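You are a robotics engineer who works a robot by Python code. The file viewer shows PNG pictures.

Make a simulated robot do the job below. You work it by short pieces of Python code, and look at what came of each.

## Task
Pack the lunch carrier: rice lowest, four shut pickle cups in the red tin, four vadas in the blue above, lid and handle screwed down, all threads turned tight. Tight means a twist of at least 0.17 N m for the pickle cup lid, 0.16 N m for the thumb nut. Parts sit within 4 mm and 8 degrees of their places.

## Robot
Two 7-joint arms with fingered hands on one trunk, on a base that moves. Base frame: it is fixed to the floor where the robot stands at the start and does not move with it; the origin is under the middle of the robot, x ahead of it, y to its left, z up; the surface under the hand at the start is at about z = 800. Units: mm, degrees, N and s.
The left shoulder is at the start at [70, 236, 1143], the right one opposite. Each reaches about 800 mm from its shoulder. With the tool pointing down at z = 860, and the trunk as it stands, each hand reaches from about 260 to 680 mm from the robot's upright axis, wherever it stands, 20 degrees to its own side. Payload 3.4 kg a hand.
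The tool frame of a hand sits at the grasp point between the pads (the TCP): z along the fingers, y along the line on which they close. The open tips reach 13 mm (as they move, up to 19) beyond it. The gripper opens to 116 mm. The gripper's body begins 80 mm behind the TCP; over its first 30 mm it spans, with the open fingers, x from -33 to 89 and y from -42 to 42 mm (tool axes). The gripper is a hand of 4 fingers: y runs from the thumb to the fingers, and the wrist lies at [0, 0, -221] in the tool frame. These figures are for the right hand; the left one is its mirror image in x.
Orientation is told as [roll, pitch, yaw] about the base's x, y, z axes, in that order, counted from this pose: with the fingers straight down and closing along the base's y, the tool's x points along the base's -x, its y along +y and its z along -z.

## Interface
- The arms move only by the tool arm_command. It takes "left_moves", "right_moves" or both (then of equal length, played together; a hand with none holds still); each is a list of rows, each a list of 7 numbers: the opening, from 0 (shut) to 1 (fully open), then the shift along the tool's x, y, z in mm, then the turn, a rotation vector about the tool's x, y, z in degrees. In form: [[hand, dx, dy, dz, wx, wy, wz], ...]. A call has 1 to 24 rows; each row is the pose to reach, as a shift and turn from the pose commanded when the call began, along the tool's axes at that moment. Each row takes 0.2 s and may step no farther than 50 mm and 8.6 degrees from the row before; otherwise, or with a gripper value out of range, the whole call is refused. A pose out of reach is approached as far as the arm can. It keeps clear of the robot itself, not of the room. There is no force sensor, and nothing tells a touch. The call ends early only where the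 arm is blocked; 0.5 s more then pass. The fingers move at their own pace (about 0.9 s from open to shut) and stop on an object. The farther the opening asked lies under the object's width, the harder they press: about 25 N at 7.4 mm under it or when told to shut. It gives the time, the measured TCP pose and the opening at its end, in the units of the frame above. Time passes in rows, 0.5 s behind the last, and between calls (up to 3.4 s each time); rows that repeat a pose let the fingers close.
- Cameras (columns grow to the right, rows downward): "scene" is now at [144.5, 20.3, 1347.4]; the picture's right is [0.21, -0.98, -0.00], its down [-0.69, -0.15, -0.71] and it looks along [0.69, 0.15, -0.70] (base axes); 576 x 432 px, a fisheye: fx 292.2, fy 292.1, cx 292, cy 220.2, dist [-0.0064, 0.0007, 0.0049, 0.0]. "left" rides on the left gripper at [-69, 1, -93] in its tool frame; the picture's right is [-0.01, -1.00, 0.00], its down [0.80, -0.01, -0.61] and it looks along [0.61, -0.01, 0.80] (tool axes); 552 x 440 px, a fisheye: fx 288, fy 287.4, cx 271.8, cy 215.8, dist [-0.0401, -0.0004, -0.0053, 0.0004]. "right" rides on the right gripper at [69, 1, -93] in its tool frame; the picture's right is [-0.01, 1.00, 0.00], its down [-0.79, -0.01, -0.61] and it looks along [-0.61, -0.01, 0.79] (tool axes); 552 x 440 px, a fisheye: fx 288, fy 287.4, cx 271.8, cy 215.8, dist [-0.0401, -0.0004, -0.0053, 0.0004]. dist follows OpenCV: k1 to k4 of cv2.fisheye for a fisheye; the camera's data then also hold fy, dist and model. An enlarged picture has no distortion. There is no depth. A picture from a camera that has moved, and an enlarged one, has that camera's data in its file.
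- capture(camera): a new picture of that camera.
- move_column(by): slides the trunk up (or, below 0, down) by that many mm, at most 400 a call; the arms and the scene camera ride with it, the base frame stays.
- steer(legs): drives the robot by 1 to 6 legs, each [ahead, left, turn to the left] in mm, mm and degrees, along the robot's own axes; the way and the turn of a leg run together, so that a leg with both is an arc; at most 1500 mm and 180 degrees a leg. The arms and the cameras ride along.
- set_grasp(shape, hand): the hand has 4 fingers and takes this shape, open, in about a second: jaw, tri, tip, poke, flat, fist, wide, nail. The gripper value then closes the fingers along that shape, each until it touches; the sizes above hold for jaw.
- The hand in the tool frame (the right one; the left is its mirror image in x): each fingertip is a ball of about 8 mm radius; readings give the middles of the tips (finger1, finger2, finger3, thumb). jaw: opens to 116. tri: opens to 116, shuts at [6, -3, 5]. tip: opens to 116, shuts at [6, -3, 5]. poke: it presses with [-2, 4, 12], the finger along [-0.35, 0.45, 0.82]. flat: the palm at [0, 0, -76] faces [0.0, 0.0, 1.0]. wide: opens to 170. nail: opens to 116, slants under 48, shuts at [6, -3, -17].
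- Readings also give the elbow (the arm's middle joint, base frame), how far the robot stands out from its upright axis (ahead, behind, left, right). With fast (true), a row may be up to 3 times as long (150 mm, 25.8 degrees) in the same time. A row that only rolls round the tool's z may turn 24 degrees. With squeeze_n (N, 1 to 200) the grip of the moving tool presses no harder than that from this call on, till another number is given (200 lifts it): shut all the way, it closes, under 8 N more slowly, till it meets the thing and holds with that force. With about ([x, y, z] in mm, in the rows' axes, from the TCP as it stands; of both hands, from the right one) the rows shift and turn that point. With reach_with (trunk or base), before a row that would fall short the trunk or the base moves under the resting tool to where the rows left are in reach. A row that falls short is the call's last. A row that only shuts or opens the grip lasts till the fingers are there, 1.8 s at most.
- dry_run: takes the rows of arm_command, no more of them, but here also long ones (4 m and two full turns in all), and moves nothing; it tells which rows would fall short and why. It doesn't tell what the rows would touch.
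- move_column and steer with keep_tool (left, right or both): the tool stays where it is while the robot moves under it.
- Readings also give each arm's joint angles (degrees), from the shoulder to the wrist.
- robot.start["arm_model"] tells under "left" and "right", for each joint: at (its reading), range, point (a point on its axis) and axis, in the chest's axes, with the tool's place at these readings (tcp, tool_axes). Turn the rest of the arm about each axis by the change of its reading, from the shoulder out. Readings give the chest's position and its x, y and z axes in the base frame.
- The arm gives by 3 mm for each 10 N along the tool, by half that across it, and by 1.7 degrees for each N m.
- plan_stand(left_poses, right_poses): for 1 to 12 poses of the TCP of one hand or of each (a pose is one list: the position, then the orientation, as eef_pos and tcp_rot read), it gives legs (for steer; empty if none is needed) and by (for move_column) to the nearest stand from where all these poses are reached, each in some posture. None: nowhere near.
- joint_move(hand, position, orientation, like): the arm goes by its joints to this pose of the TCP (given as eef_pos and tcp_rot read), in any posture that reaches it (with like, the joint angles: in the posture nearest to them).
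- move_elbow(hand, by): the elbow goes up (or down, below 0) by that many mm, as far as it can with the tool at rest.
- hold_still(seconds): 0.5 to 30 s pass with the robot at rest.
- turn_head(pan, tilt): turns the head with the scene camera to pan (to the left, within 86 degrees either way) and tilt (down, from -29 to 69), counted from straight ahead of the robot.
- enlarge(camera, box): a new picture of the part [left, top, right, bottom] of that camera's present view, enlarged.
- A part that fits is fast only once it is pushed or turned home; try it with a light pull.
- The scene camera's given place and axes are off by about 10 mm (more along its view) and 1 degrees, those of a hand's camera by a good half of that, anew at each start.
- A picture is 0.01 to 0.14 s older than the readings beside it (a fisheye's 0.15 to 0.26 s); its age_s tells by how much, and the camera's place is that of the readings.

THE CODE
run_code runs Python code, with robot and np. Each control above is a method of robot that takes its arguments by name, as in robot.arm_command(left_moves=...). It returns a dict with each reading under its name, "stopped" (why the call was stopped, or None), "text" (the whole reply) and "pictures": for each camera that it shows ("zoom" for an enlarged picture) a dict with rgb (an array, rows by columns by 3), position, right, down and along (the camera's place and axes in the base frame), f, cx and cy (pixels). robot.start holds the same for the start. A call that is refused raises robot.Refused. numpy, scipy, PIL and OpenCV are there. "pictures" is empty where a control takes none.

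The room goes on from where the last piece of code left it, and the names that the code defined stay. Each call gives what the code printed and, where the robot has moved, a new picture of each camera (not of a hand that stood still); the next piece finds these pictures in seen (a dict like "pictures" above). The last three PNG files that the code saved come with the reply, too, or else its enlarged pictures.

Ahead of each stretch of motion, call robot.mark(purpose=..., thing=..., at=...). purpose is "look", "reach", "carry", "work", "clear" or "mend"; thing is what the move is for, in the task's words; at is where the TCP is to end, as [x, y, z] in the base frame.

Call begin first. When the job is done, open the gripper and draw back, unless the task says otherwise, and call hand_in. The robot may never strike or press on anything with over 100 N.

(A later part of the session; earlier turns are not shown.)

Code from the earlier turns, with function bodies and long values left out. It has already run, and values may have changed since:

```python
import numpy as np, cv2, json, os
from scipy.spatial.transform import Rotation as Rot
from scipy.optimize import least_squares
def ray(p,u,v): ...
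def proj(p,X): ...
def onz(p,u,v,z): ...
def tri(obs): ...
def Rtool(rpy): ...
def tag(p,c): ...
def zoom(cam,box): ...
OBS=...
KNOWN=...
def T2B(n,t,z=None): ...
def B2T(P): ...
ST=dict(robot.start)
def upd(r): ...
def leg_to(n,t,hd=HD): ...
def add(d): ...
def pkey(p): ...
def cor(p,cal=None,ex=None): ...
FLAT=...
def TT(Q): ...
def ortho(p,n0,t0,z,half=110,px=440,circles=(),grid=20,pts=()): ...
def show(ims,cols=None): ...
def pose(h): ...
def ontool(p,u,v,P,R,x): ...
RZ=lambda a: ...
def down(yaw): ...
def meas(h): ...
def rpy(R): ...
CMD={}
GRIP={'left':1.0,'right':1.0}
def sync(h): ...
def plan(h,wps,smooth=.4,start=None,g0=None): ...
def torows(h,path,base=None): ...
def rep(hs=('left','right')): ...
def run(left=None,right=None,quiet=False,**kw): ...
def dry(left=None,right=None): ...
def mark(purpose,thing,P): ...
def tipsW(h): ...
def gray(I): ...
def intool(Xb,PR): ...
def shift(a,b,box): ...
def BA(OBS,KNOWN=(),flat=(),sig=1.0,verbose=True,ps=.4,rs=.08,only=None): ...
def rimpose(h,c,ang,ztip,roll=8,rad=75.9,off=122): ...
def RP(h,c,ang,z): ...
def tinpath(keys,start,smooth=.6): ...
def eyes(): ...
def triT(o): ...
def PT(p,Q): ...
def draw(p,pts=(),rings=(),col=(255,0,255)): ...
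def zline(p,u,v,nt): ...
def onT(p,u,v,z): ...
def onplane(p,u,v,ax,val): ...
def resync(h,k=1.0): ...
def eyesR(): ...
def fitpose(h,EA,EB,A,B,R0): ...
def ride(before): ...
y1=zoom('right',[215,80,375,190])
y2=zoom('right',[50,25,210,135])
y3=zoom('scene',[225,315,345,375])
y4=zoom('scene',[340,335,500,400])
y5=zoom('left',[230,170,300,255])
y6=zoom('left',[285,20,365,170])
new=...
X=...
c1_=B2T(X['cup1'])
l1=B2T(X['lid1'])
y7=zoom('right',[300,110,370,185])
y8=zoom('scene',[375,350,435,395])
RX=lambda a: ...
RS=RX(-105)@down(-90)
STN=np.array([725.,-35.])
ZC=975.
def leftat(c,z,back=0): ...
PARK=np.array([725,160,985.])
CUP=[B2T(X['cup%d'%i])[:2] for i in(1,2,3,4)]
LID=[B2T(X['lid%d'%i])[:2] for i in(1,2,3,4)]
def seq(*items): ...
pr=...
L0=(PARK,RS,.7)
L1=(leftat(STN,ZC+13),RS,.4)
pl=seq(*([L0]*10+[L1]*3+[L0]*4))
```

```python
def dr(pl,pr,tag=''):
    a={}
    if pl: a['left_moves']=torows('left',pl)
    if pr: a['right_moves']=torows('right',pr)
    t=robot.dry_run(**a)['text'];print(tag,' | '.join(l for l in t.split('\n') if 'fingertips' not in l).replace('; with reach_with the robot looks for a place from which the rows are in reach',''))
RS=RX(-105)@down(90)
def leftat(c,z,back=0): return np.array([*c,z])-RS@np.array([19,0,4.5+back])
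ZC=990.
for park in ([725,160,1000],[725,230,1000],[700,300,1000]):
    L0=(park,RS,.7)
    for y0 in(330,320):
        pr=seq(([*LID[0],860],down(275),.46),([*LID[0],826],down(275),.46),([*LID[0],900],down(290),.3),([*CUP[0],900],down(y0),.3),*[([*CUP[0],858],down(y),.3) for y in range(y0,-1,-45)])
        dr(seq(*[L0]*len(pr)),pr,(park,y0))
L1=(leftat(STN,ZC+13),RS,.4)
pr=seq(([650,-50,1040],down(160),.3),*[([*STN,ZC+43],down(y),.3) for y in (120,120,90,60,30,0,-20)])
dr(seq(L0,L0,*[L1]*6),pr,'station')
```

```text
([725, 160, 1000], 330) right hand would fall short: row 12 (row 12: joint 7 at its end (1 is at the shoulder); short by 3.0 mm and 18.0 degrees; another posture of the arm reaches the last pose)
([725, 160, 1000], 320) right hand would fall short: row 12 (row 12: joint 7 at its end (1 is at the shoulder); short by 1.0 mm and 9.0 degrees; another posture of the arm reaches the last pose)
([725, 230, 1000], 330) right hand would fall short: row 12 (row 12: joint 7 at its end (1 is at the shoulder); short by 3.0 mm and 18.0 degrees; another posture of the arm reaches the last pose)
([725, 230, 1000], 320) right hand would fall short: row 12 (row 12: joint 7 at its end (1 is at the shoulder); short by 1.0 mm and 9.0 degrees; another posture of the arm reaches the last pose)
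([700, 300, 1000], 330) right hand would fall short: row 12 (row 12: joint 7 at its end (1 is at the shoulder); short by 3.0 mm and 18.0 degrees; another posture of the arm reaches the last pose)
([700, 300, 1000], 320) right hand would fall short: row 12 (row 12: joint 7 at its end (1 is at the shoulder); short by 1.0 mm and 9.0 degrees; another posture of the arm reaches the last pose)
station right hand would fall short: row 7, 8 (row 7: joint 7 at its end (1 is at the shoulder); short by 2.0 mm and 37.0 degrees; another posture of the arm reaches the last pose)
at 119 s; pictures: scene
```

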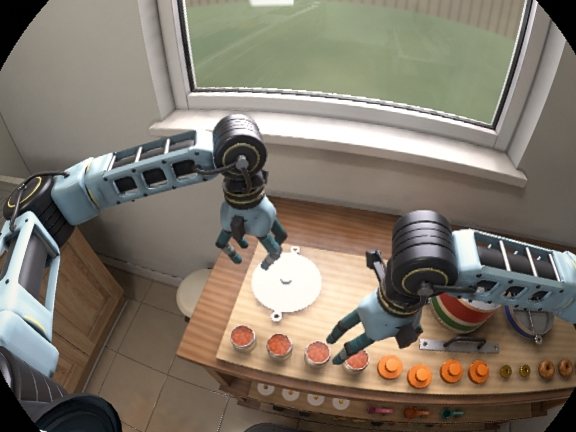

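```python
def torows(h,path,base=None):
    P,R=base or CMD[h];rows=[];prev=np.zeros(3)
    for p,r,g in path:
        v=Rot.from_matrix(R.T@r).as_rotvec();n=np.linalg.norm(v)
        if n>1e-6: v=min((v/n*(n+2*np.pi*k) for k in(-1,0,1)),key=lambda w:np.linalg.norm(w-prev))
        prev=v
        rows.append([float(np.clip(g,0,1))]+[float(a) for a in R.T@(p-P)]+[float(a) for a in np.degrees(v)])
    return rows
def fitsil(p,c,circs,ch='sat',rng=3.,sign=1,arc=None):
    """centre of an upright round body from its outline; circs=[(z,r)..]"""
    im=p['rgb'].astype(np.float32)
    A={'sat':(im[...,0]-im[...,2])/(im[...,0]+20)*255,'g':im.mean(2),'rg':(im[...,0]-im[...,1])/(im[...,0]+20)*255}[ch]
    A=cv2.GaussianBlur(A,(0,0),1.0);q=cor(p);a=np.linspace(0,2*np.pi,120,endpoint=False);u=np.c_[np.cos(a),np.sin(a)]
    from scipy.ndimage import map_coordinates as mc
    o=B2T(q['position']);z0=max(z for z,r in circs)
    def score(c,dr=0):
        # support points of the circles as seen on the plane z0
        best=np.full(len(a),-1e9);pts=np.zeros((len(a),2))
        for z,r in circs:
            k=(o[2]-z0)/(o[2]-z);cc=o[:2]+(c-o[:2])*k;pp=cc+(r+dr)*k*u;s=(pp*u).sum(1);m=s>best;best[m]=s[m];pts[m]=pp[m]
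        v=[]
        for d in(-.45,.45):
            uv=proj(q,TT(np.c_[pts+d*u,np.full(len(a),z0)]));v.append(mc(A,[uv[:,1],uv[:,0]],order=1,cval=np.nan))
        dd=(v[0]-v[1])*sign if sign else abs(v[0]-v[1])
        return np.nansum(np.clip(dd,-10,40))/len(a)
    c=np.array(c[:2],float);b=(-1e9,c,0)
    for st,n in((.75,int(rng/.75)),(.2,4)):
        c0=b[1];d0=b[2]
        for i in range(-n,n+1):
            for j in range(-n,n+1):
                for dr_ in(d0-st*.7,d0,d0+st*.7):
                    s=score(c0+st*np.array([i,j]),dr_)
                    if s>b[0]: b=(s,c0+st*np.array([i,j]),dr_)
    return b[1].round(2),round(b[2],2),round(b[0],1)
def zoomat(cam,Q,half):
    p=tag(robot.capture(camera=cam)['pictures'][cam],cam);Q=np.array(Q,float)
    uv=PT(p,Q+half*np.array([[1,1,0],[1,-1,0],[-1,1,0],[-1,-1,0],[0,0,1],[0,0,-1]])*.8);H,W=p['rgb'].shape[:2]
    return zoom(cam,[max(0,uv[:,0].min()),max(0,uv[:,1].min()),min(W,uv[:,0].max()),min(H,uv[:,1].max())])
LIDC=[(821.3,25.3),(809.5,25.3)]
print(fitsil(y7,LID[0],LIDC),fitsil(y8,LID[0],LIDC))
PARK=np.array([725,160,1000.])
mark('reach','pickle cup lid',[*LID[0],826])
run(left=plan('left',[(PARK,RS,.7,100)]),right=plan('right',[([*LID[0],880],down(268),.5,100),([*LID[0],850],down(276),.48,60)]))
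upd(robot.hold_still(seconds=.5));rep()
zz=zoomat('right',[*LID[0],820],45);print(fitsil(zz,LID[0],LIDC),LID[0]);print(tipsW('right'))
```

```text
(array([ 554.28, -103.08]), 0.66, np.float32(34.0)) (array([ 555.58, -102.68]), 0.66, np.float32(31.0))
left at [723.9 160.5 999.9] [179.7  75.3 -90.1] err [-1.1  0.5 -0.1] [0.3  0.08 0.19] w 79.8 j [42, 44, -59, 69, -9, 76, -22]
right at [ 555.  -100.7  850.2] [ -0.2   0.2 -83.9] err [-0.4  1.6  0.2] [0.18 0.22 0.1 ] w 54.9 j [74, 50, -98, 128, -111, 80, -105]
left at [723.9 160.5 999.9] [179.6  75.2 -90.2] err [-1.1  0.5 -0.1] [0.2  0.1  0.19] w 79.8 j [42, 44, -59, 69, -9, 76, -22]
right at [ 555.  -100.8  850.2] [ -0.2   0.2 -83.9] err [-0.3  1.6  0.2] [0.18 0.22 0.1 ] w 54.9 j [74, 50, -98, 128, -111, 80, -105]
(array([ 555.18, -101.73]), 0.66, np.float32(39.0)) [ 555.38316766 -102.33299176]
[[ 589.   -78.4  845.5]
 [ 591.2 -115.7  846. ]
 [ 521.5 -122.9  845.1]
 [ 517.4  -86.5  845.2]]
at 123 s; pictures: scene, right, left, 255_zoom.png
```

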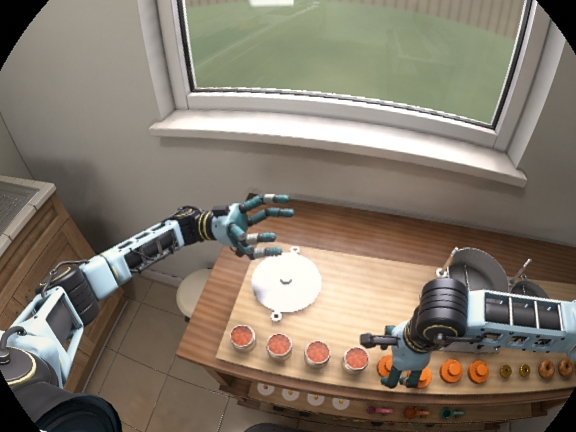

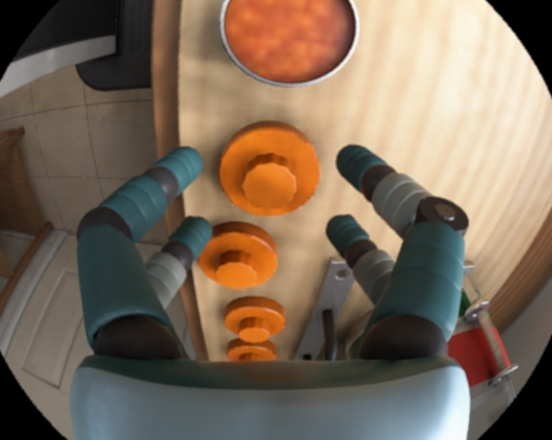

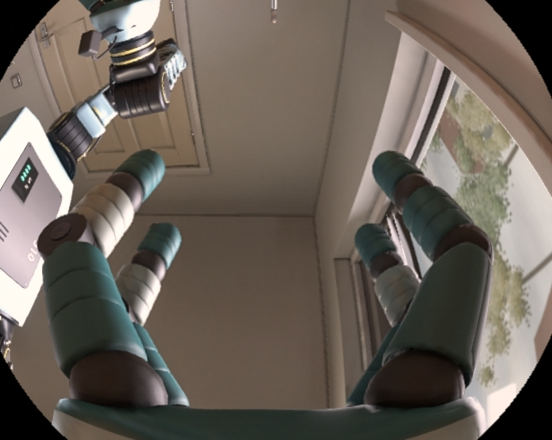

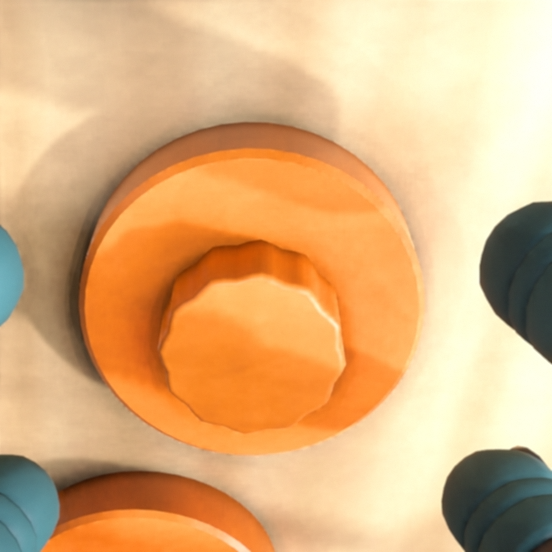

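```python
resync('right',.8)
L=np.array([555.2,-101.8])
mark('reach','pickle cup lid',[*L,825])
run(right=plan('right',[([*L,833],None,.45,60),([*L,825],None,.43,25)],smooth=.3));print(tipsW('right'))
P,R=CMD['right'];run(right=[(P,R,0)]);print(ST['right_fingertips'],ST['clock'])
mark('carry','pickle cup lid',[*CUP[0],866])
run(right=plan('right',[([L[0],L[1]+5,885],down(285),0,130),([CUP[0][0],CUP[0][1]-10,892],down(345),0,200),([*CUP[0],878],down(350),0,70)]))
upd(robot.hold_still(seconds=.5));rep(['right']);print(ST['right_fingertips'])
za=zoom('right',[190,90,355,255]);zb=zoom('scene',[215,295,275,360])
show([za['rgb'],zb['rgb']])
```

```text
right at [ 557.  -100.6  825.4] [ -0.2   0.2 -83.9] err [1.8 1.2 0.4] [0.18 0.22 0.1 ] w 50.0 j [71, 49, -100, 126, -115, 78, -106]
[[ 587.9  -78.5  820. ]
 [ 591.6 -116.1  822. ]
 [ 526.3 -122.9  820. ]
 [ 521.8  -86.7  819.9]]
right at [ 556.7 -100.5  825.9] [ -0.1   0.2 -83.9] err [1.5 1.3 0.9] [0.19 0.12 0.1 ] w 36.2 j [71, 49, -100, 126, -115, 78, -106]
[[18.7, 28.5, 5.7], [-18.6, 28.1, 5.1], [-18.6, -27.8, 5.3], [19.2, -24.5, 5.4]] 125.6
right at [554.9 198.7 878. ] [ 0.   0.  -9.7] err [1.7 1.  0. ] [0.  0.  0.3] w 34.2 j [79, -14, -97, 78, -100, 83, -166]
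right at [555.1 198.6 878. ] [ 0.1 -0.1 -9.7] err [1.9 0.9 0. ] [ 0.08 -0.12  0.3 ] w 34.2 j [79, -14, -97, 78, -100, 83, -166]
[[18.9, 24.2, 4.2], [-18.6, 24.5, 4.2], [-18.8, -24.5, 4.0], [19.0, -22.7, 2.5]]
at 129 s; pictures: scene, right, v030.png
```

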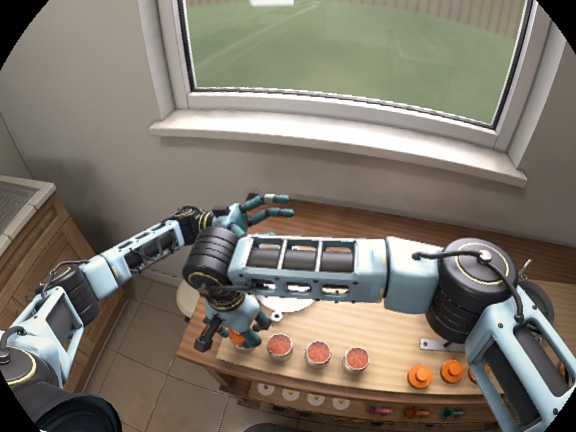

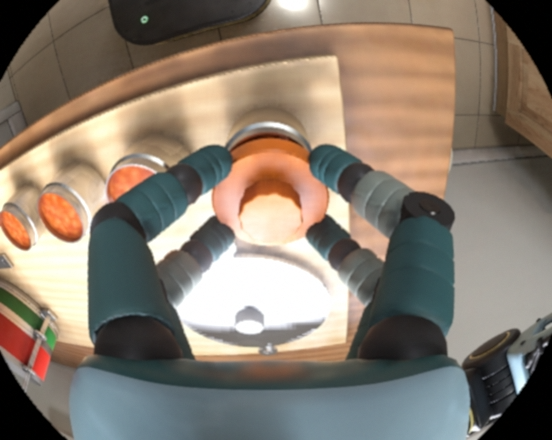

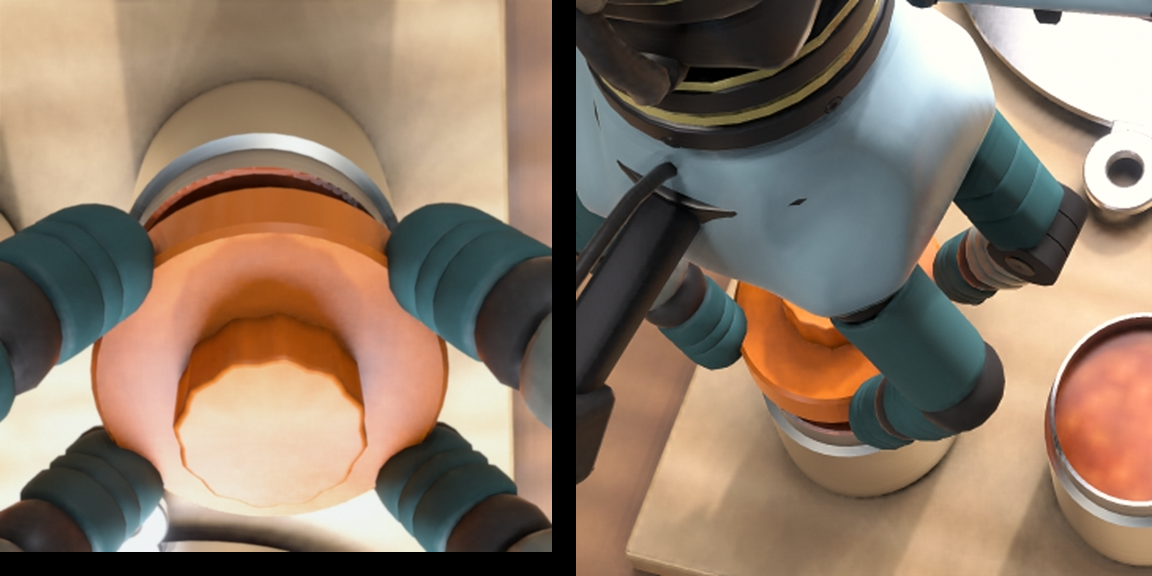

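```python
def fitcirc(items,x0,free=(0,1)):
    """items: (picture, pts, dz, r); upright circles about centre x0=(n,t,z)"""
    a=np.linspace(0,2*np.pi,720);U=np.c_[np.cos(a),np.sin(a),0*a];x0=np.array(x0,float)
    def res(x):
        c=x0.copy();c[list(free)]=x;out=[]
        for p,pts,dz,r in items:
            for u,v in pts:
                Q=B2T(onz(cor(p),u,v,c[2]+dz));out.append(np.linalg.norm(Q[:2]-c[:2])-r)
        return out
    s=least_squares(res,x0[list(free)]);c=x0.copy();c[list(free)]=s.x
    return c.round(2),np.abs(s.fun).max().round(2)
P,R=meas('right');print(P)
print('knob',fitcirc([(za,[(176,425),(366,428),(270,359),(272,505),(205,375),(340,378),(205,480),(338,482)],11.6,12.7),(za,[(190,210),(230,193),(275,187),(320,194),(360,212)],-12.2,26),(za,[(93,365),(447,365)],-1,26)],[*P[:2],874.5],(0,1,2)))
print('cup',fitcirc([(za,[(180,165),(220,141),(263,133),(310,141),(350,166)],0,25.2)],[*CUP[0],839.5]),fitcirc([(za,[(180,113),(220,88),(262,80),(305,88),(345,115)],0,25.0)],[*CUP[0],810]),CUP[0])
lc=[*P[:2],874.5]
show([draw(p,rings=[([*lc[:2],874],26),([*lc[:2],862.3],26),([*lc[:2],886],12.7),([*CUP[0],839.5],25.2),([*CUP[0],850],22.8),([*CUP[0],809.5],25.)]) for p in(za,zb)])
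```

```text
[555.13149254 198.63130668 878.        ]
knob (array([556.48, 198.32, 871.23]), np.float64(0.7))
cup (array([554.97, 197.82, 839.5 ]), np.float64(0.57)) (array([554.6 , 197.51, 810.  ]), np.float64(0.35)) [553.24198644 197.71393673]
at 129 s; pictures: v031.png
```

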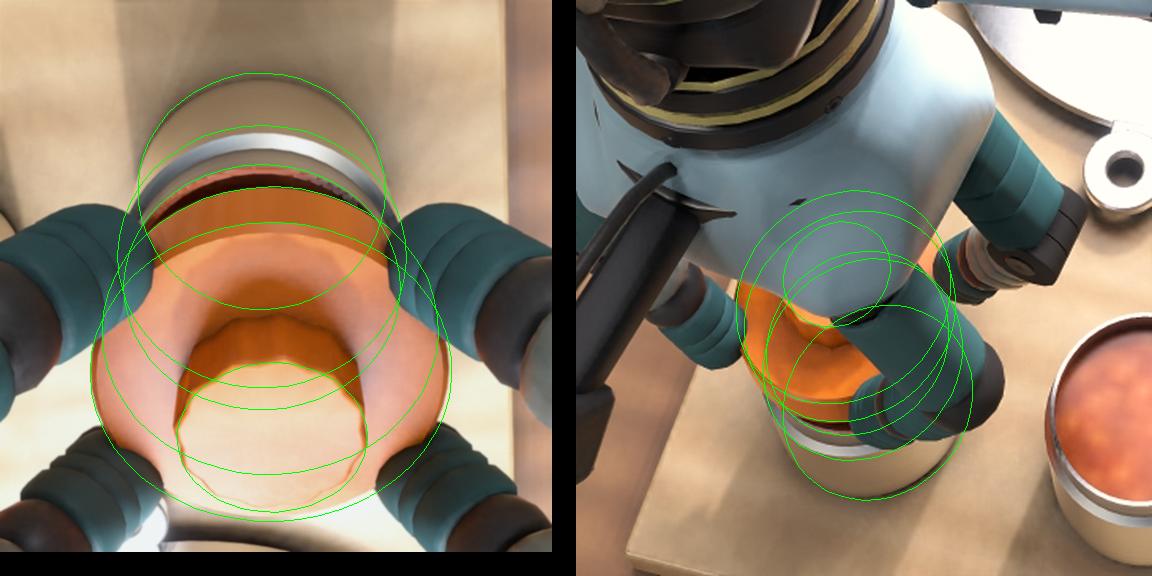

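```python
P,R=CMD['right'];P0=P+[-.7,-.8,0];R=down(350)
mark('carry','pickle cup lid',[*P0[:2],860])
run(right=plan('right',[([*P0[:2],870],R,0,30),([*P0[:2],860],R,0,15)],smooth=.3));upd(robot.hold_still(seconds=.5));rep(['right']);print(ST['right_fingertips'])
za=zoom('right',[190,90,355,255]);zb=zoom('scene',[222,310,266,360])
show([za['rgb'],zb['rgb']])
```

```text
right at [555.3 198.2 861.4] [ 0.1 -0.1 -9.7] err [2.7 1.2 1.4] [ 0.08 -0.12  0.3 ] w 34.2 j [78, -14, -99, 78, -101, 82, -166]
right at [555.2 198.1 861.4] [ 0.1 -0.1 -9.7] err [2.7 1.1 1.4] [ 0.08 -0.12  0.3 ] w 34.2 j [78, -14, -99, 78, -101, 82, -166]
[[18.9, 24.2, 4.2], [-18.6, 24.5, 4.2], [-18.8, -24.5, 4.0], [19.0, -22.7, 2.5]]
at 132 s; pictures: scene, right, v032.png
```

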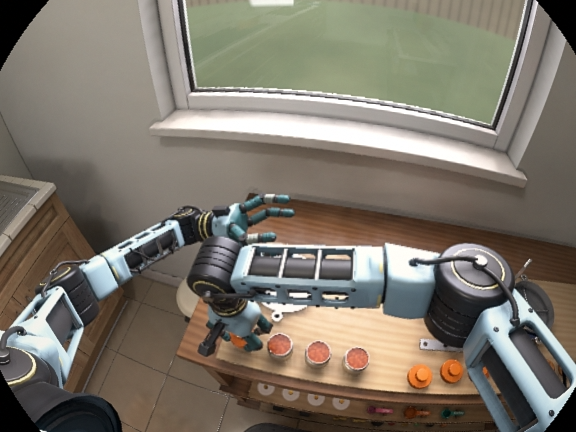

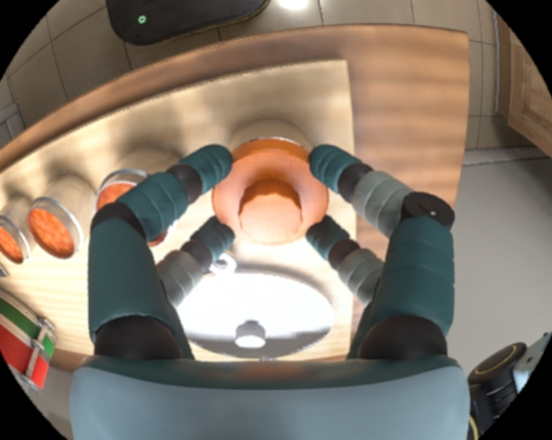

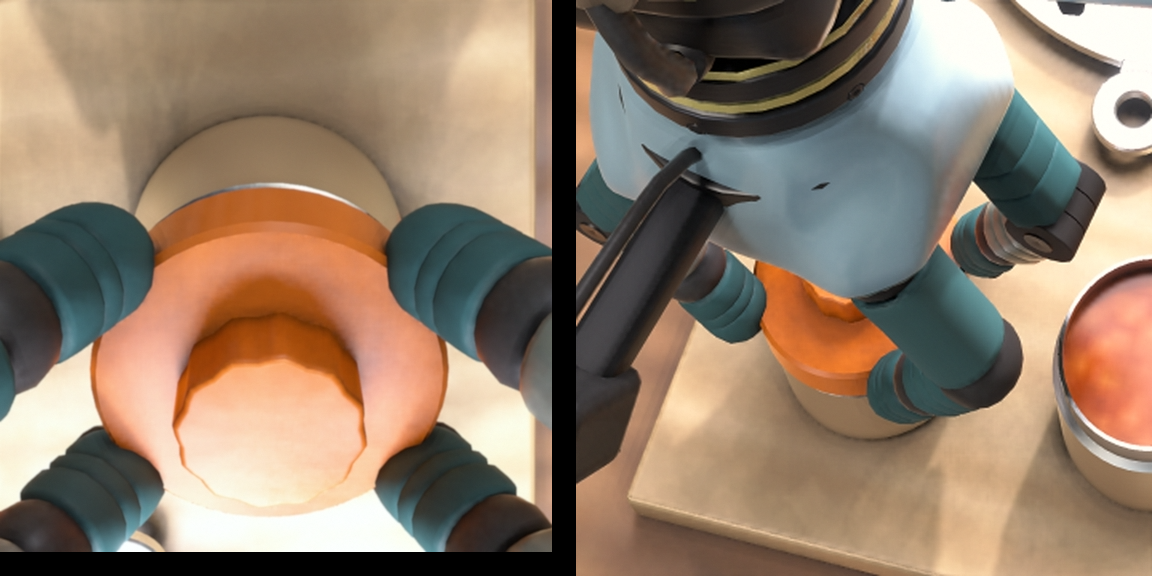

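```python
def twist(c,y0,y1,z0,z1,g=0,rate=20):
    n=int(np.ceil(abs(y1-y0)/rate))+1;s=np.linspace(0,1,n+1)[1:]
    w=np.ones(n);w[0]=w[-1]=.5;s=np.cumsum(w)/w.sum()
    return [(np.array([*c,z0+(z1-z0)*k]),down(y0+(y1-y0)*k),g) for k in s]
P0=CMD['right'][0].copy();cc=P0[:2]
mark('work','pickle cup lid',[*cc,857])
run(right=[(np.array([*cc,858]),down(350),0)]+twist(cc,350,190,858,856.5));upd(robot.hold_still(seconds=.5));rep(['right']);print(ST['right_fingertips'])
za2=zoom('right',[190,90,355,255]);zb2=zoom('scene',[222,310,266,360])
show([za2['rgb'],zb2['rgb']])
```

```text
right at [553.1 197.1 860.4] [   0.    -0.2 -169.6] err [0.6 0.2 3.9] [-0.04  0.2   0.4 ] w 34.2 j [68, -14, -90, 77, -112, 90, -10]
right at [553.  197.2 860.4] [   0.    -0.2 -169.6] err [0.5 0.3 3.9] [-0.04  0.2   0.4 ] w 34.1 j [68, -14, -90, 77, -112, 90, -10]
[[18.9, 24.2, 4.2], [-18.6, 24.5, 4.2], [-18.8, -24.5, 4.0], [18.5, -22.0, 3.9]]
at 135 s; pictures: scene, right, v033.png
```

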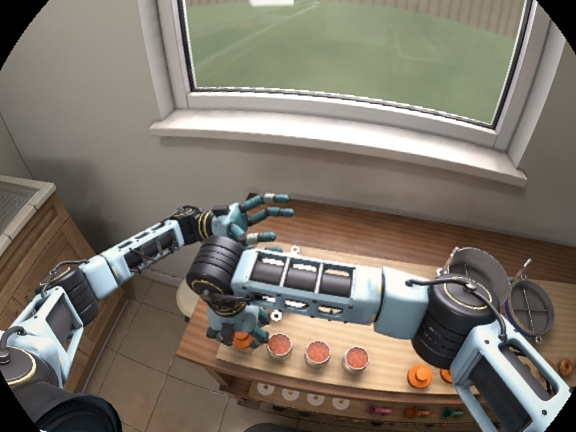

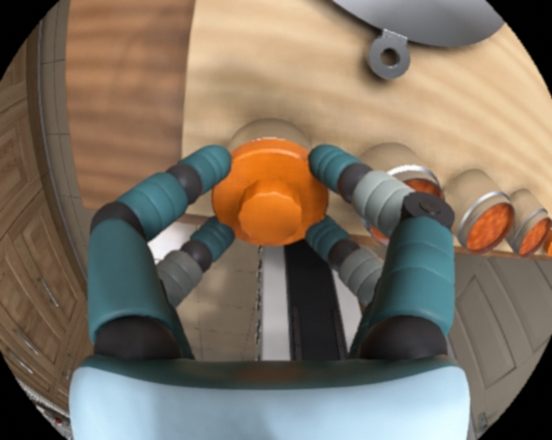

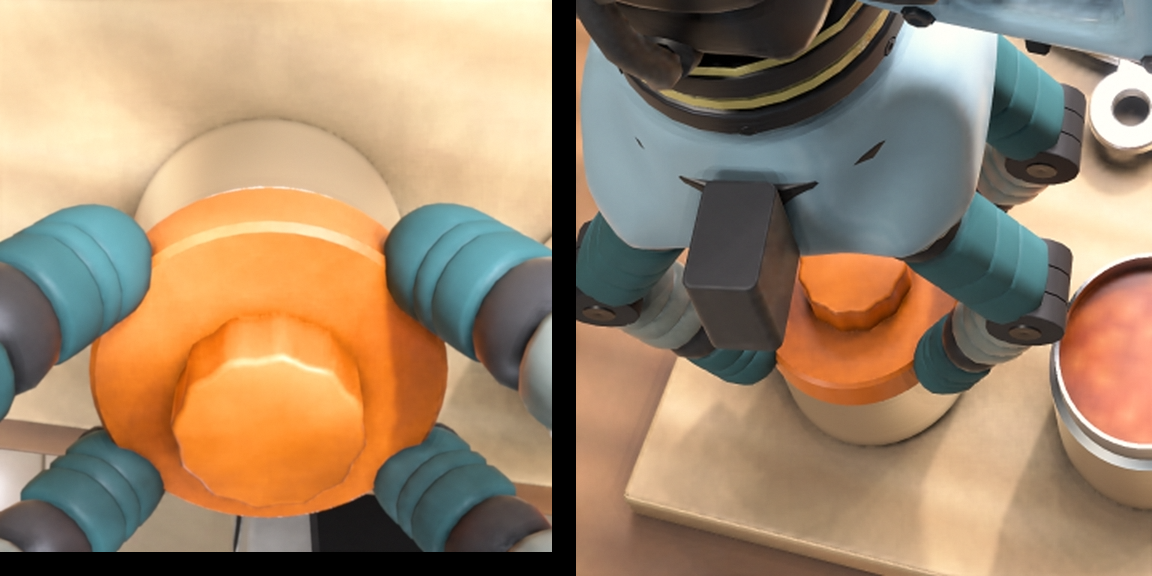

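```python
run(right=twist(cc,190,25,856.5,855.3));upd(robot.hold_still(seconds=.5));rep(['right']);print(ST['right_fingertips'])
za3=zoom('right',[190,90,355,255]);zb3=zoom('scene',[222,310,266,360])
show([za3['rgb'],zb3['rgb']])
```

```text
right at [553.5 198.  860. ] [ 0.3 -0.2 25.1] err [1.  1.1 4.7] [ 0.36 -0.05  0.1 ] w 34.1 j [54, -15, -78, 77, -130, 100, 150]
right at [553.5 198.  860.1] [ 0.4 -0.2 25. ] err [1.  1.1 4.8] [ 0.45 -0.01  0.  ] w 34.1 j [54, -15, -78, 77, -130, 100, 150]
[[18.8, 22.7, 3.8], [-19.0, 23.9, 4.9], [-18.8, -24.5, 4.0], [19.0, -23.2, 3.9]]
at 138 s; pictures: scene, right, v034.png
```

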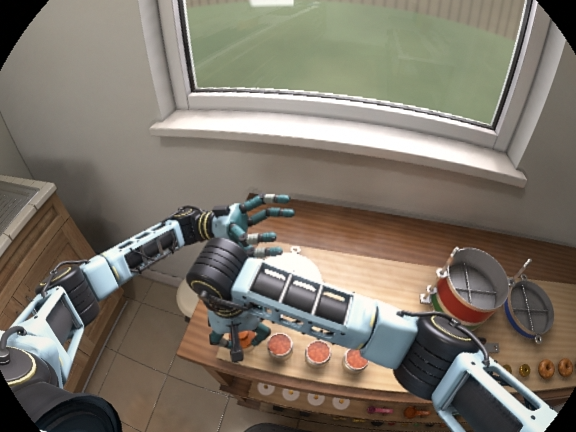

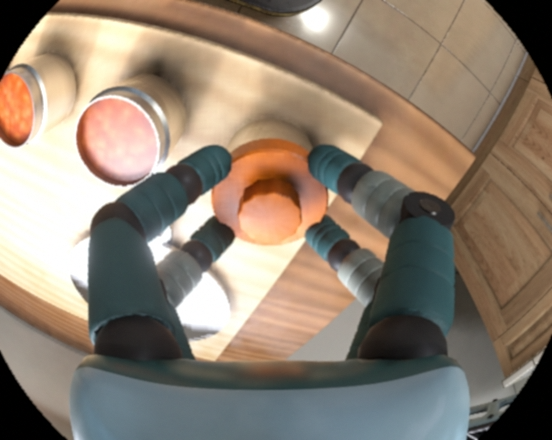

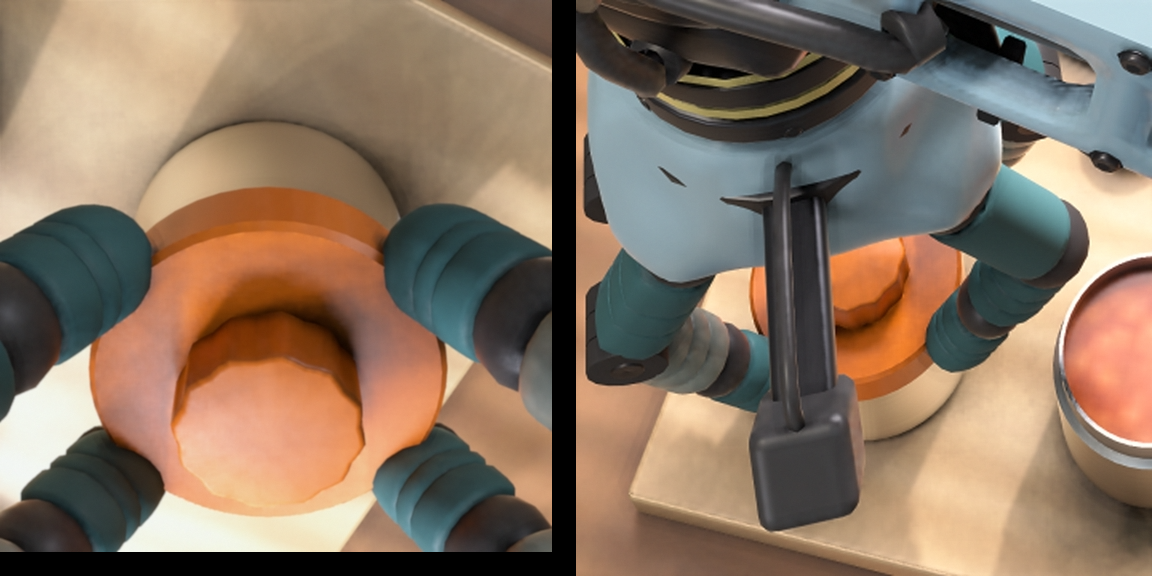

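```python
mark('carry','pickle cup',[*cc,875])
run(right=plan('right',[([*cc,874],None,0,40)]));upd(robot.hold_still(seconds=.5))
za4=zoom('right',[190,90,355,255]);zb4=zoom('scene',[222,310,266,360])
show([za4['rgb'],zb4['rgb']])
```

```text
right at [553.2 197.3 875. ] [ 0.2  0.  25. ] err [0.6 0.4 1. ] [0.18 0.08 0.  ] w 34.1 j [55, -15, -77, 79, -129, 102, 150]
at 140 s; pictures: scene, right, v035.png
```

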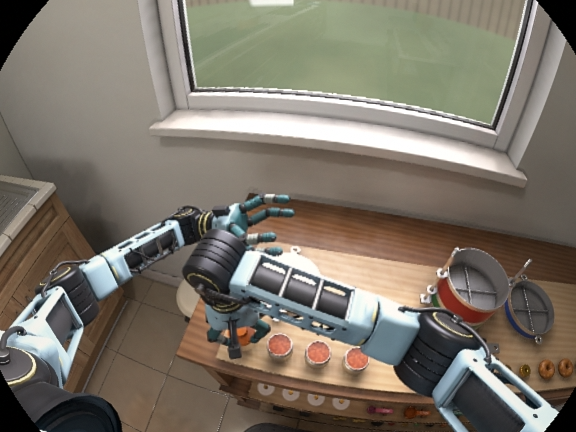

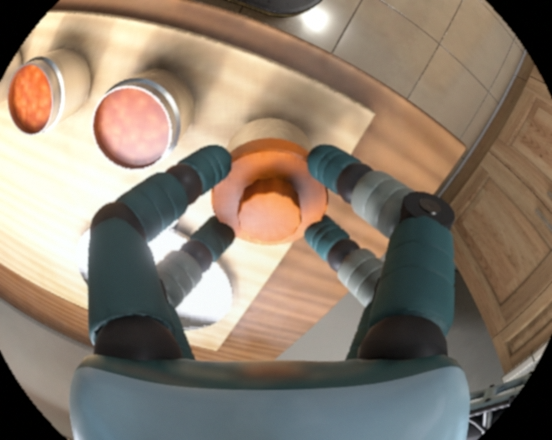

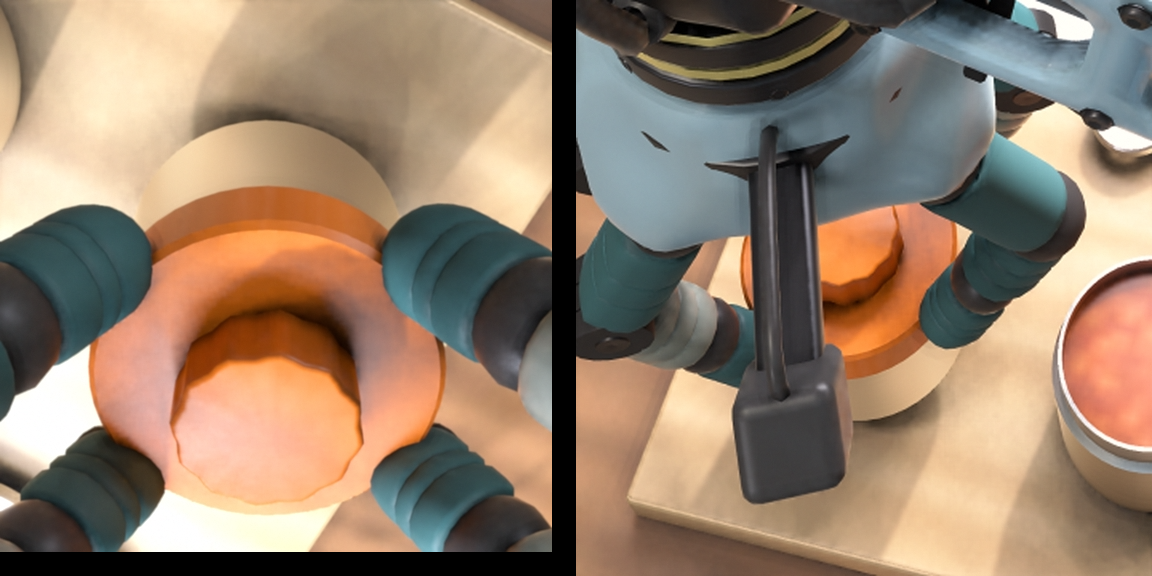

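```python
resync('right',.6);resync('left',.6)
ZC=990.;ZT=ZC+51
def pad(p,n,h):   # wait n rows first
    return [(CMD[h][0],CMD[h][1],GRIP[h])]*n+p
pr=plan('right',[([556,180,915],down(50),0,130,95),([590,55,990],down(165),0,160,95),([715,-33,ZT],down(275),0,160,95),([*STN,ZT],down(280),0,60,95)])
pl=pad(plan('left',[(leftat(STN,ZC+14,45),RS,.65,130),(leftat(STN,ZC+14),RS,.58,60)]),len(pr)-7,'left')
print(len(pr),len(pl));dry(left=pl,right=pr)
mark('carry','pickle cup',[*STN,ZT])
run(left=pl,right=pr);upd(robot.hold_still(seconds=.5));rep();print(tipsW('left'))
zc=zoom('left',[150,90,400,330]);zd=zoomat('scene',[*STN,ZC+30],70)
show([zc['rgb'],zd['rgb']])
```

```text
17 22
22 rows; every row is in reach
left fingertips at the last pose, as now bent (base frame): [[652.0, 191.0, 968.0], [648.0, 201.0, 1004.0], [738.0, 234.0, 1004.0], [742.0, 226.0, 968.0]]
right fingertips at the last pose, as now bent (base frame): [[704.0, 246.0, 1036.0], [724.0, 214.0, 1036.0], [682.0, 190.0, 1036.0], [664.0, 223.0, 1036.0]]
Traceback (most recent call last):
  File "code72", line 9, in <module>
    run(left=pl,right=pr);upd(robot.hold_still(seconds=.5));rep();print(tipsW('left'))
    ~~~^^^^^^^^^^^^^^^^^^
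  File "code15", line 44, in run
    r=upd(robot.arm_command(**a,**kw));LAST['r']=r
          ~~~~~~~~~~~~~~~~~^^^^^^^^^^
Refused: row 2 steps farther than a row can; nothing moved
at 140 s; pictures: scene
```

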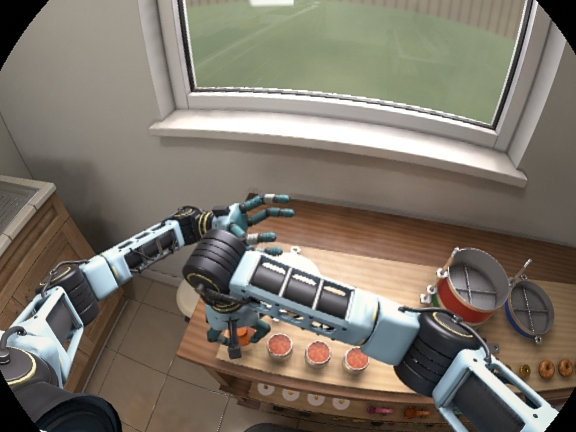

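```python
pr=plan('right',[([556,180,915],down(45),0,130),([590,55,990],down(110),0,160),([712,-30,ZT],down(180),0,160),([*STN,ZT],down(190),0,60)])
pl=plan('left',[(leftat(STN,ZC+14,45),RS,.65,130),(leftat(STN,ZC+14),RS,.58,60)]);pl=pad(pl,len(pr)-len(pl)+1,'left')
print(len(pr),len(pl))
run(left=pl,right=pr);upd(robot.hold_still(seconds=.5));rep();print(tipsW('left'))
zc=zoom('left',[150,90,400,330]);zd=zoomat('scene',[*STN,ZC+30],70)
show([zc['rgb'],zd['rgb']])
```

```text
23 24
left at [725.7 -36.4 984.6] [179.5  75.1 -90.3] err [ 0.7 -0.8  0.1] [0.1  0.13 0.18] w 67.7 j [44, 21, -64, 66, -14, 57, -26]
right at [ 725.1  -35.6 1040.6] [ 1.000e-01  1.000e-01 -1.702e+02] err [ 0.1 -0.6 -0.4] [-0.08 -0.12 -0.2 ] w 34.1 j [90, 23, -78, 84, -92, 102, -39]
left at [725.7 -36.4 984.6] [179.5  75.1 -90.3] err [ 0.7 -0.8  0.1] [0.1  0.13 0.18] w 67.7 j [44, 21, -64, 66, -14, 57, -26]
right at [ 725.1  -35.6 1040.6] [ 1.000e-01  1.000e-01 -1.702e+02] err [ 0.1 -0.6 -0.4] [-0.08 -0.12 -0.2 ] w 34.1 j [90, 23, -78, 84, -92, 102, -39]
[[ 684.3  -46.3  968.1]
 [ 683.2  -36.3 1004.1]
 [ 767.4  -36.2 1004. ]
 [ 766.6  -44.4  968.8]]
at 147 s; pictures: scene, right, left, v036.png
```

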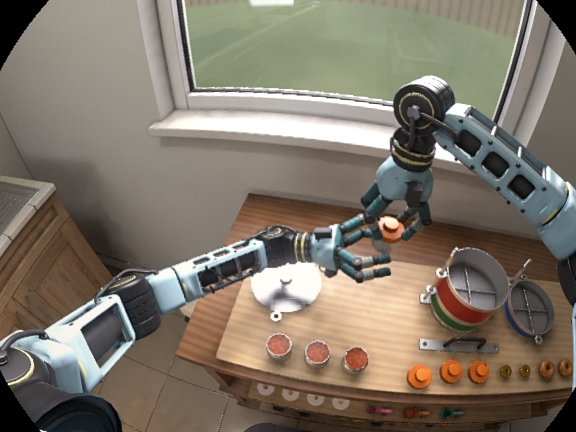

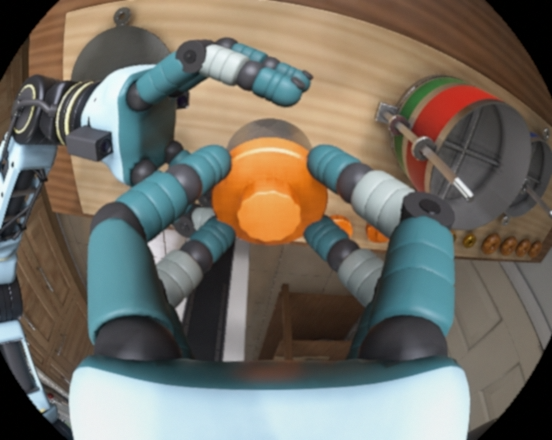

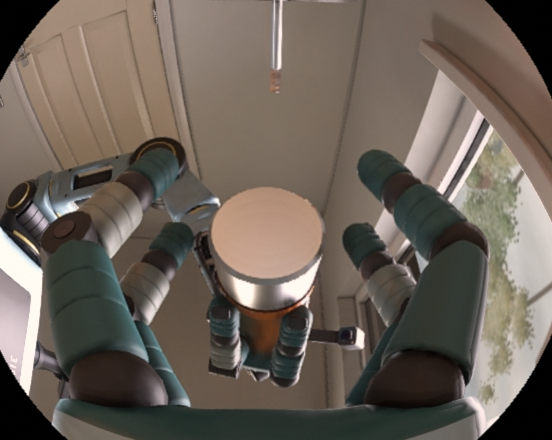

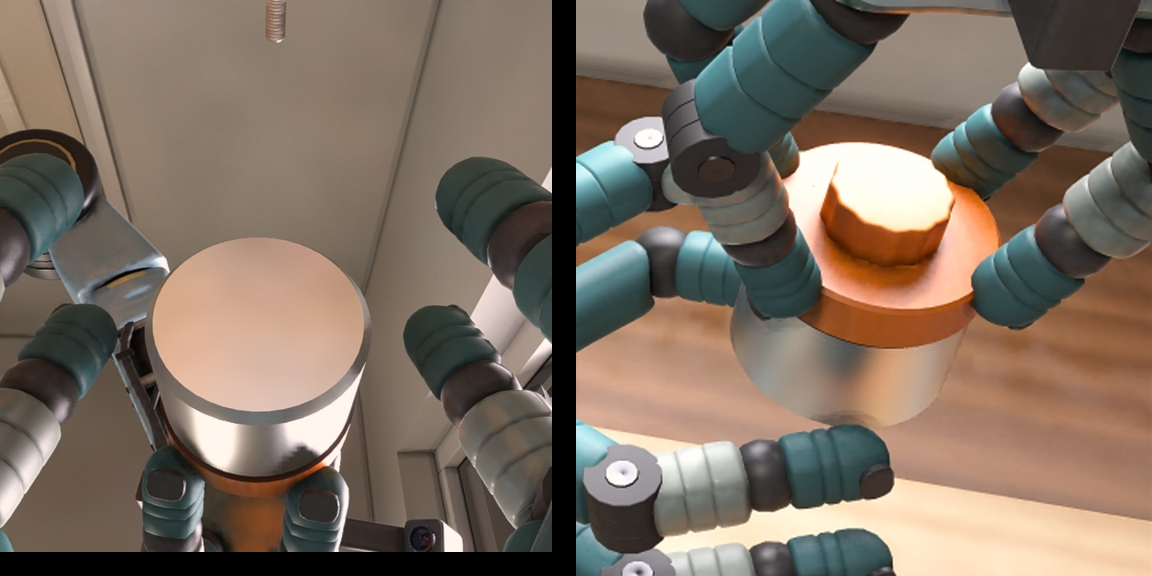

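```python
print(onT(zc,257,324,ZC-.4))
PL,RL=CMD['left']
mark('work','pickle cup lid',[*STN,ZT])
run(left=[(PL,RL,g) for g in(.45,.3,.3,.3)]);print(ST['left_fingertips']);rep()
zc0=zoom('left',[190,160,350,330]);za0=zoom('right',[190,90,355,255])
def tw(y0,y1,dz=0,rate=15):
    P,R=CMD['right'];run(right=twist(P[:2],y0,y1,P[2],P[2]+dz,rate=rate),quiet=True);upd(robot.hold_still(seconds=.5));rep();print(ST['left_fingertips'],ST['right_fingertips'])
    return zoom('left',[190,160,350,330]),zoom('right',[190,90,355,255])
zc1,za1=tw(190,130,-.4)
show([zc0['rgb'],zc1['rgb'],za0['rgb'],za1['rgb']],2)
```

```text
[725.6 -31.2 989.6]
left at [725.7 -36.1 984.5] [179.5  75.2 -90.2] err [ 0.7 -0.5  0. ] [0.2  0.13 0.28] w 37.0 j [44, 21, -64, 66, -14, 57, -26]
[[-19.4, 24.7, 3.7], [19.4, 31.2, 5.7], [19.2, -29.5, 5.8], [-18.6, -26.3, 4.1]]
left at [725.7 -36.1 984.5] [179.5  75.2 -90.2] err [ 0.7 -0.5  0. ] [0.2  0.13 0.28] w 37.0 j [44, 21, -64, 66, -14, 57, -26]
right at [ 725.3  -35.9 1040.7] [ 2.000e-01  1.000e-01 -1.702e+02] err [ 0.3 -0.9 -0.3] [-0.18 -0.13 -0.2 ] w 34.1 j [90, 23, -78, 84, -92, 102, -39]
left at [725.2 -36.2 984.7] [179.5  75.1 -90.9] err [ 0.2 -0.7  0.2] [ 0.1   0.13 -0.42] w 37.8 j [44, 21, -65, 66, -14, 57, -26]
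right at [ 726.9  -33.4 1040.3] [-1.00e-01  2.00e-01  1.31e+02] err [ 1.9  1.6 -0.3] [-0.09 -0.21  1.  ] w 34.4 j [90, 23, -77, 84, -92, 103, 20]
[[-19.4, 24.7, 3.7], [19.2, 28.8, 5.3], [19.2, -29.5, 5.8], [-18.6, -26.3, 4.1]] [[18.8, 22.7, 3.8], [-19.0, 23.9, 4.9], [-18.8, -24.5, 4.0], [17.3, -22.5, 3.7]]
at 151 s; pictures: scene, right, left, v037.png
```

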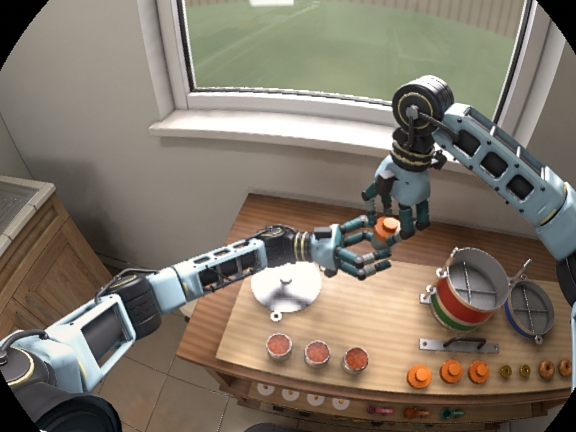

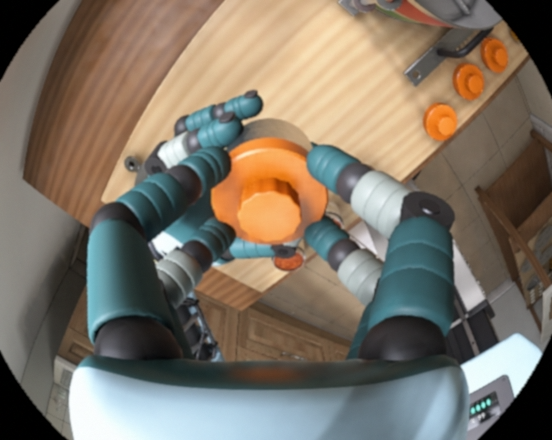

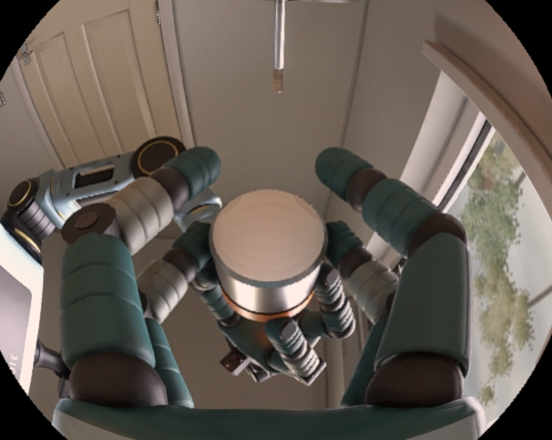

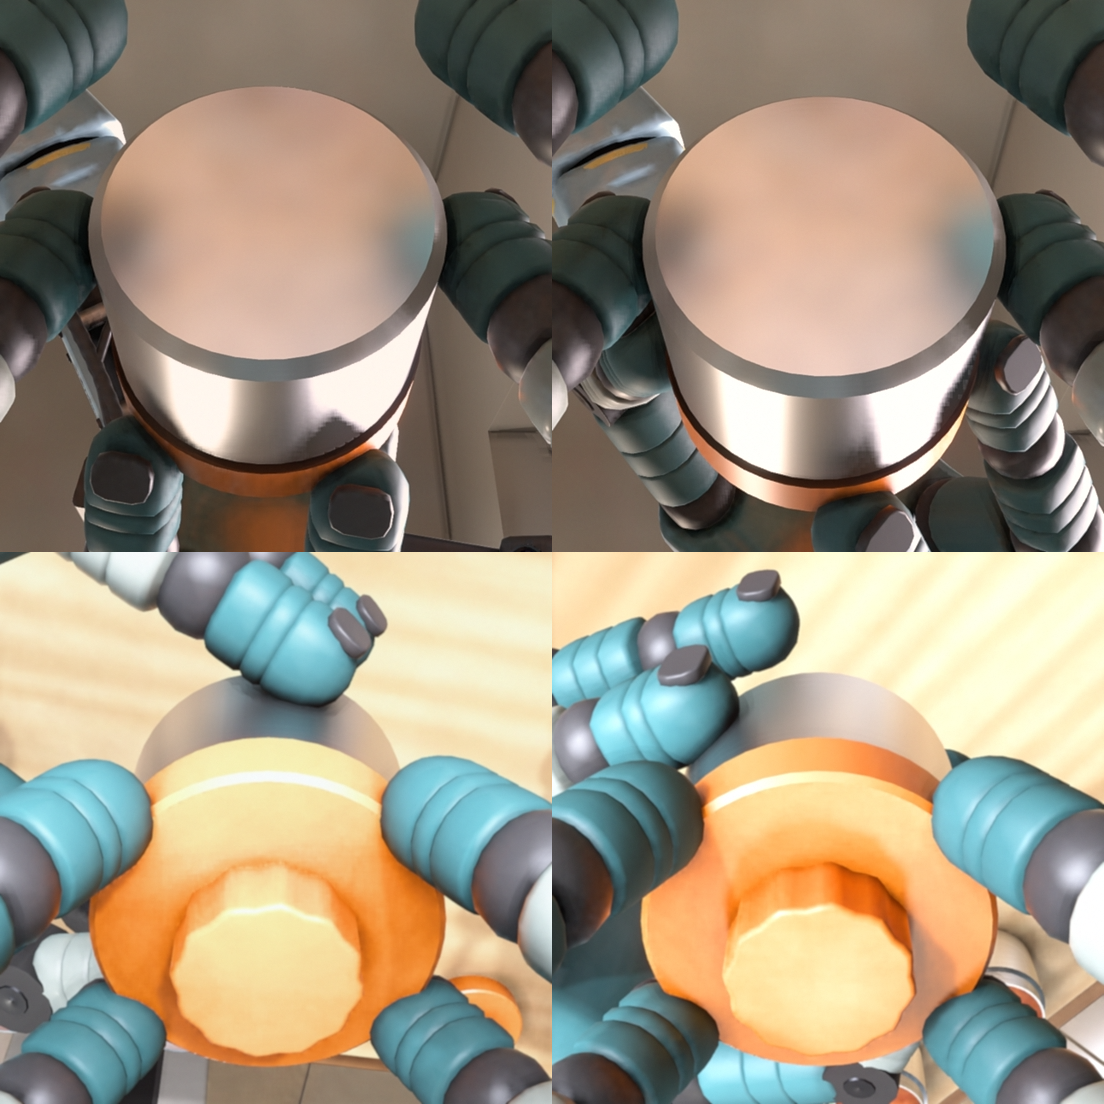

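```python
P,R=CMD['right']
mark('reach','pickle cup',P+[0,0,9])
run(right=[(P+[0.5,1.0,0],down(131),g) for g in(.36,.43,.43)]);upd(robot.hold_still(seconds=1.));rep();print(ST['right_fingertips'])
zc2=zoom('left',[190,160,350,330]);za2=zoom('right',[190,90,355,255]);zd=zoomat('scene',[*STN,ZC+30],60)
show([zc2['rgb'],za2['rgb'],zd['rgb']])
```

```text
right at [ 726.2  -33.4 1039.8] [-1.000e-01 -2.000e-01  1.312e+02] err [ 0.7  0.6 -0.8] [0.22 0.06 0.2 ] w 49.7 j [90, 23, -77, 84, -92, 102, 20]
left at [725.7 -36.4 984.4] [179.4  75.1 -90.4] err [ 0.7 -0.8 -0.1] [0.1  0.15 0.18] w 37.3 j [44, 21, -64, 66, -14, 57, -26]
right at [ 726.2  -33.4 1039.8] [-1.000e-01 -2.000e-01  1.312e+02] err [ 0.7  0.6 -0.8] [0.22 0.06 0.2 ] w 49.7 j [90, 23, -77, 84, -92, 102, 20]
[[19.3, 33.3, 4.3], [-18.9, 32.5, 4.6], [-19.9, -32.7, 5.1], [17.8, -33.0, 4.9]]
at 154 s; pictures: scene, right, v038.png
```

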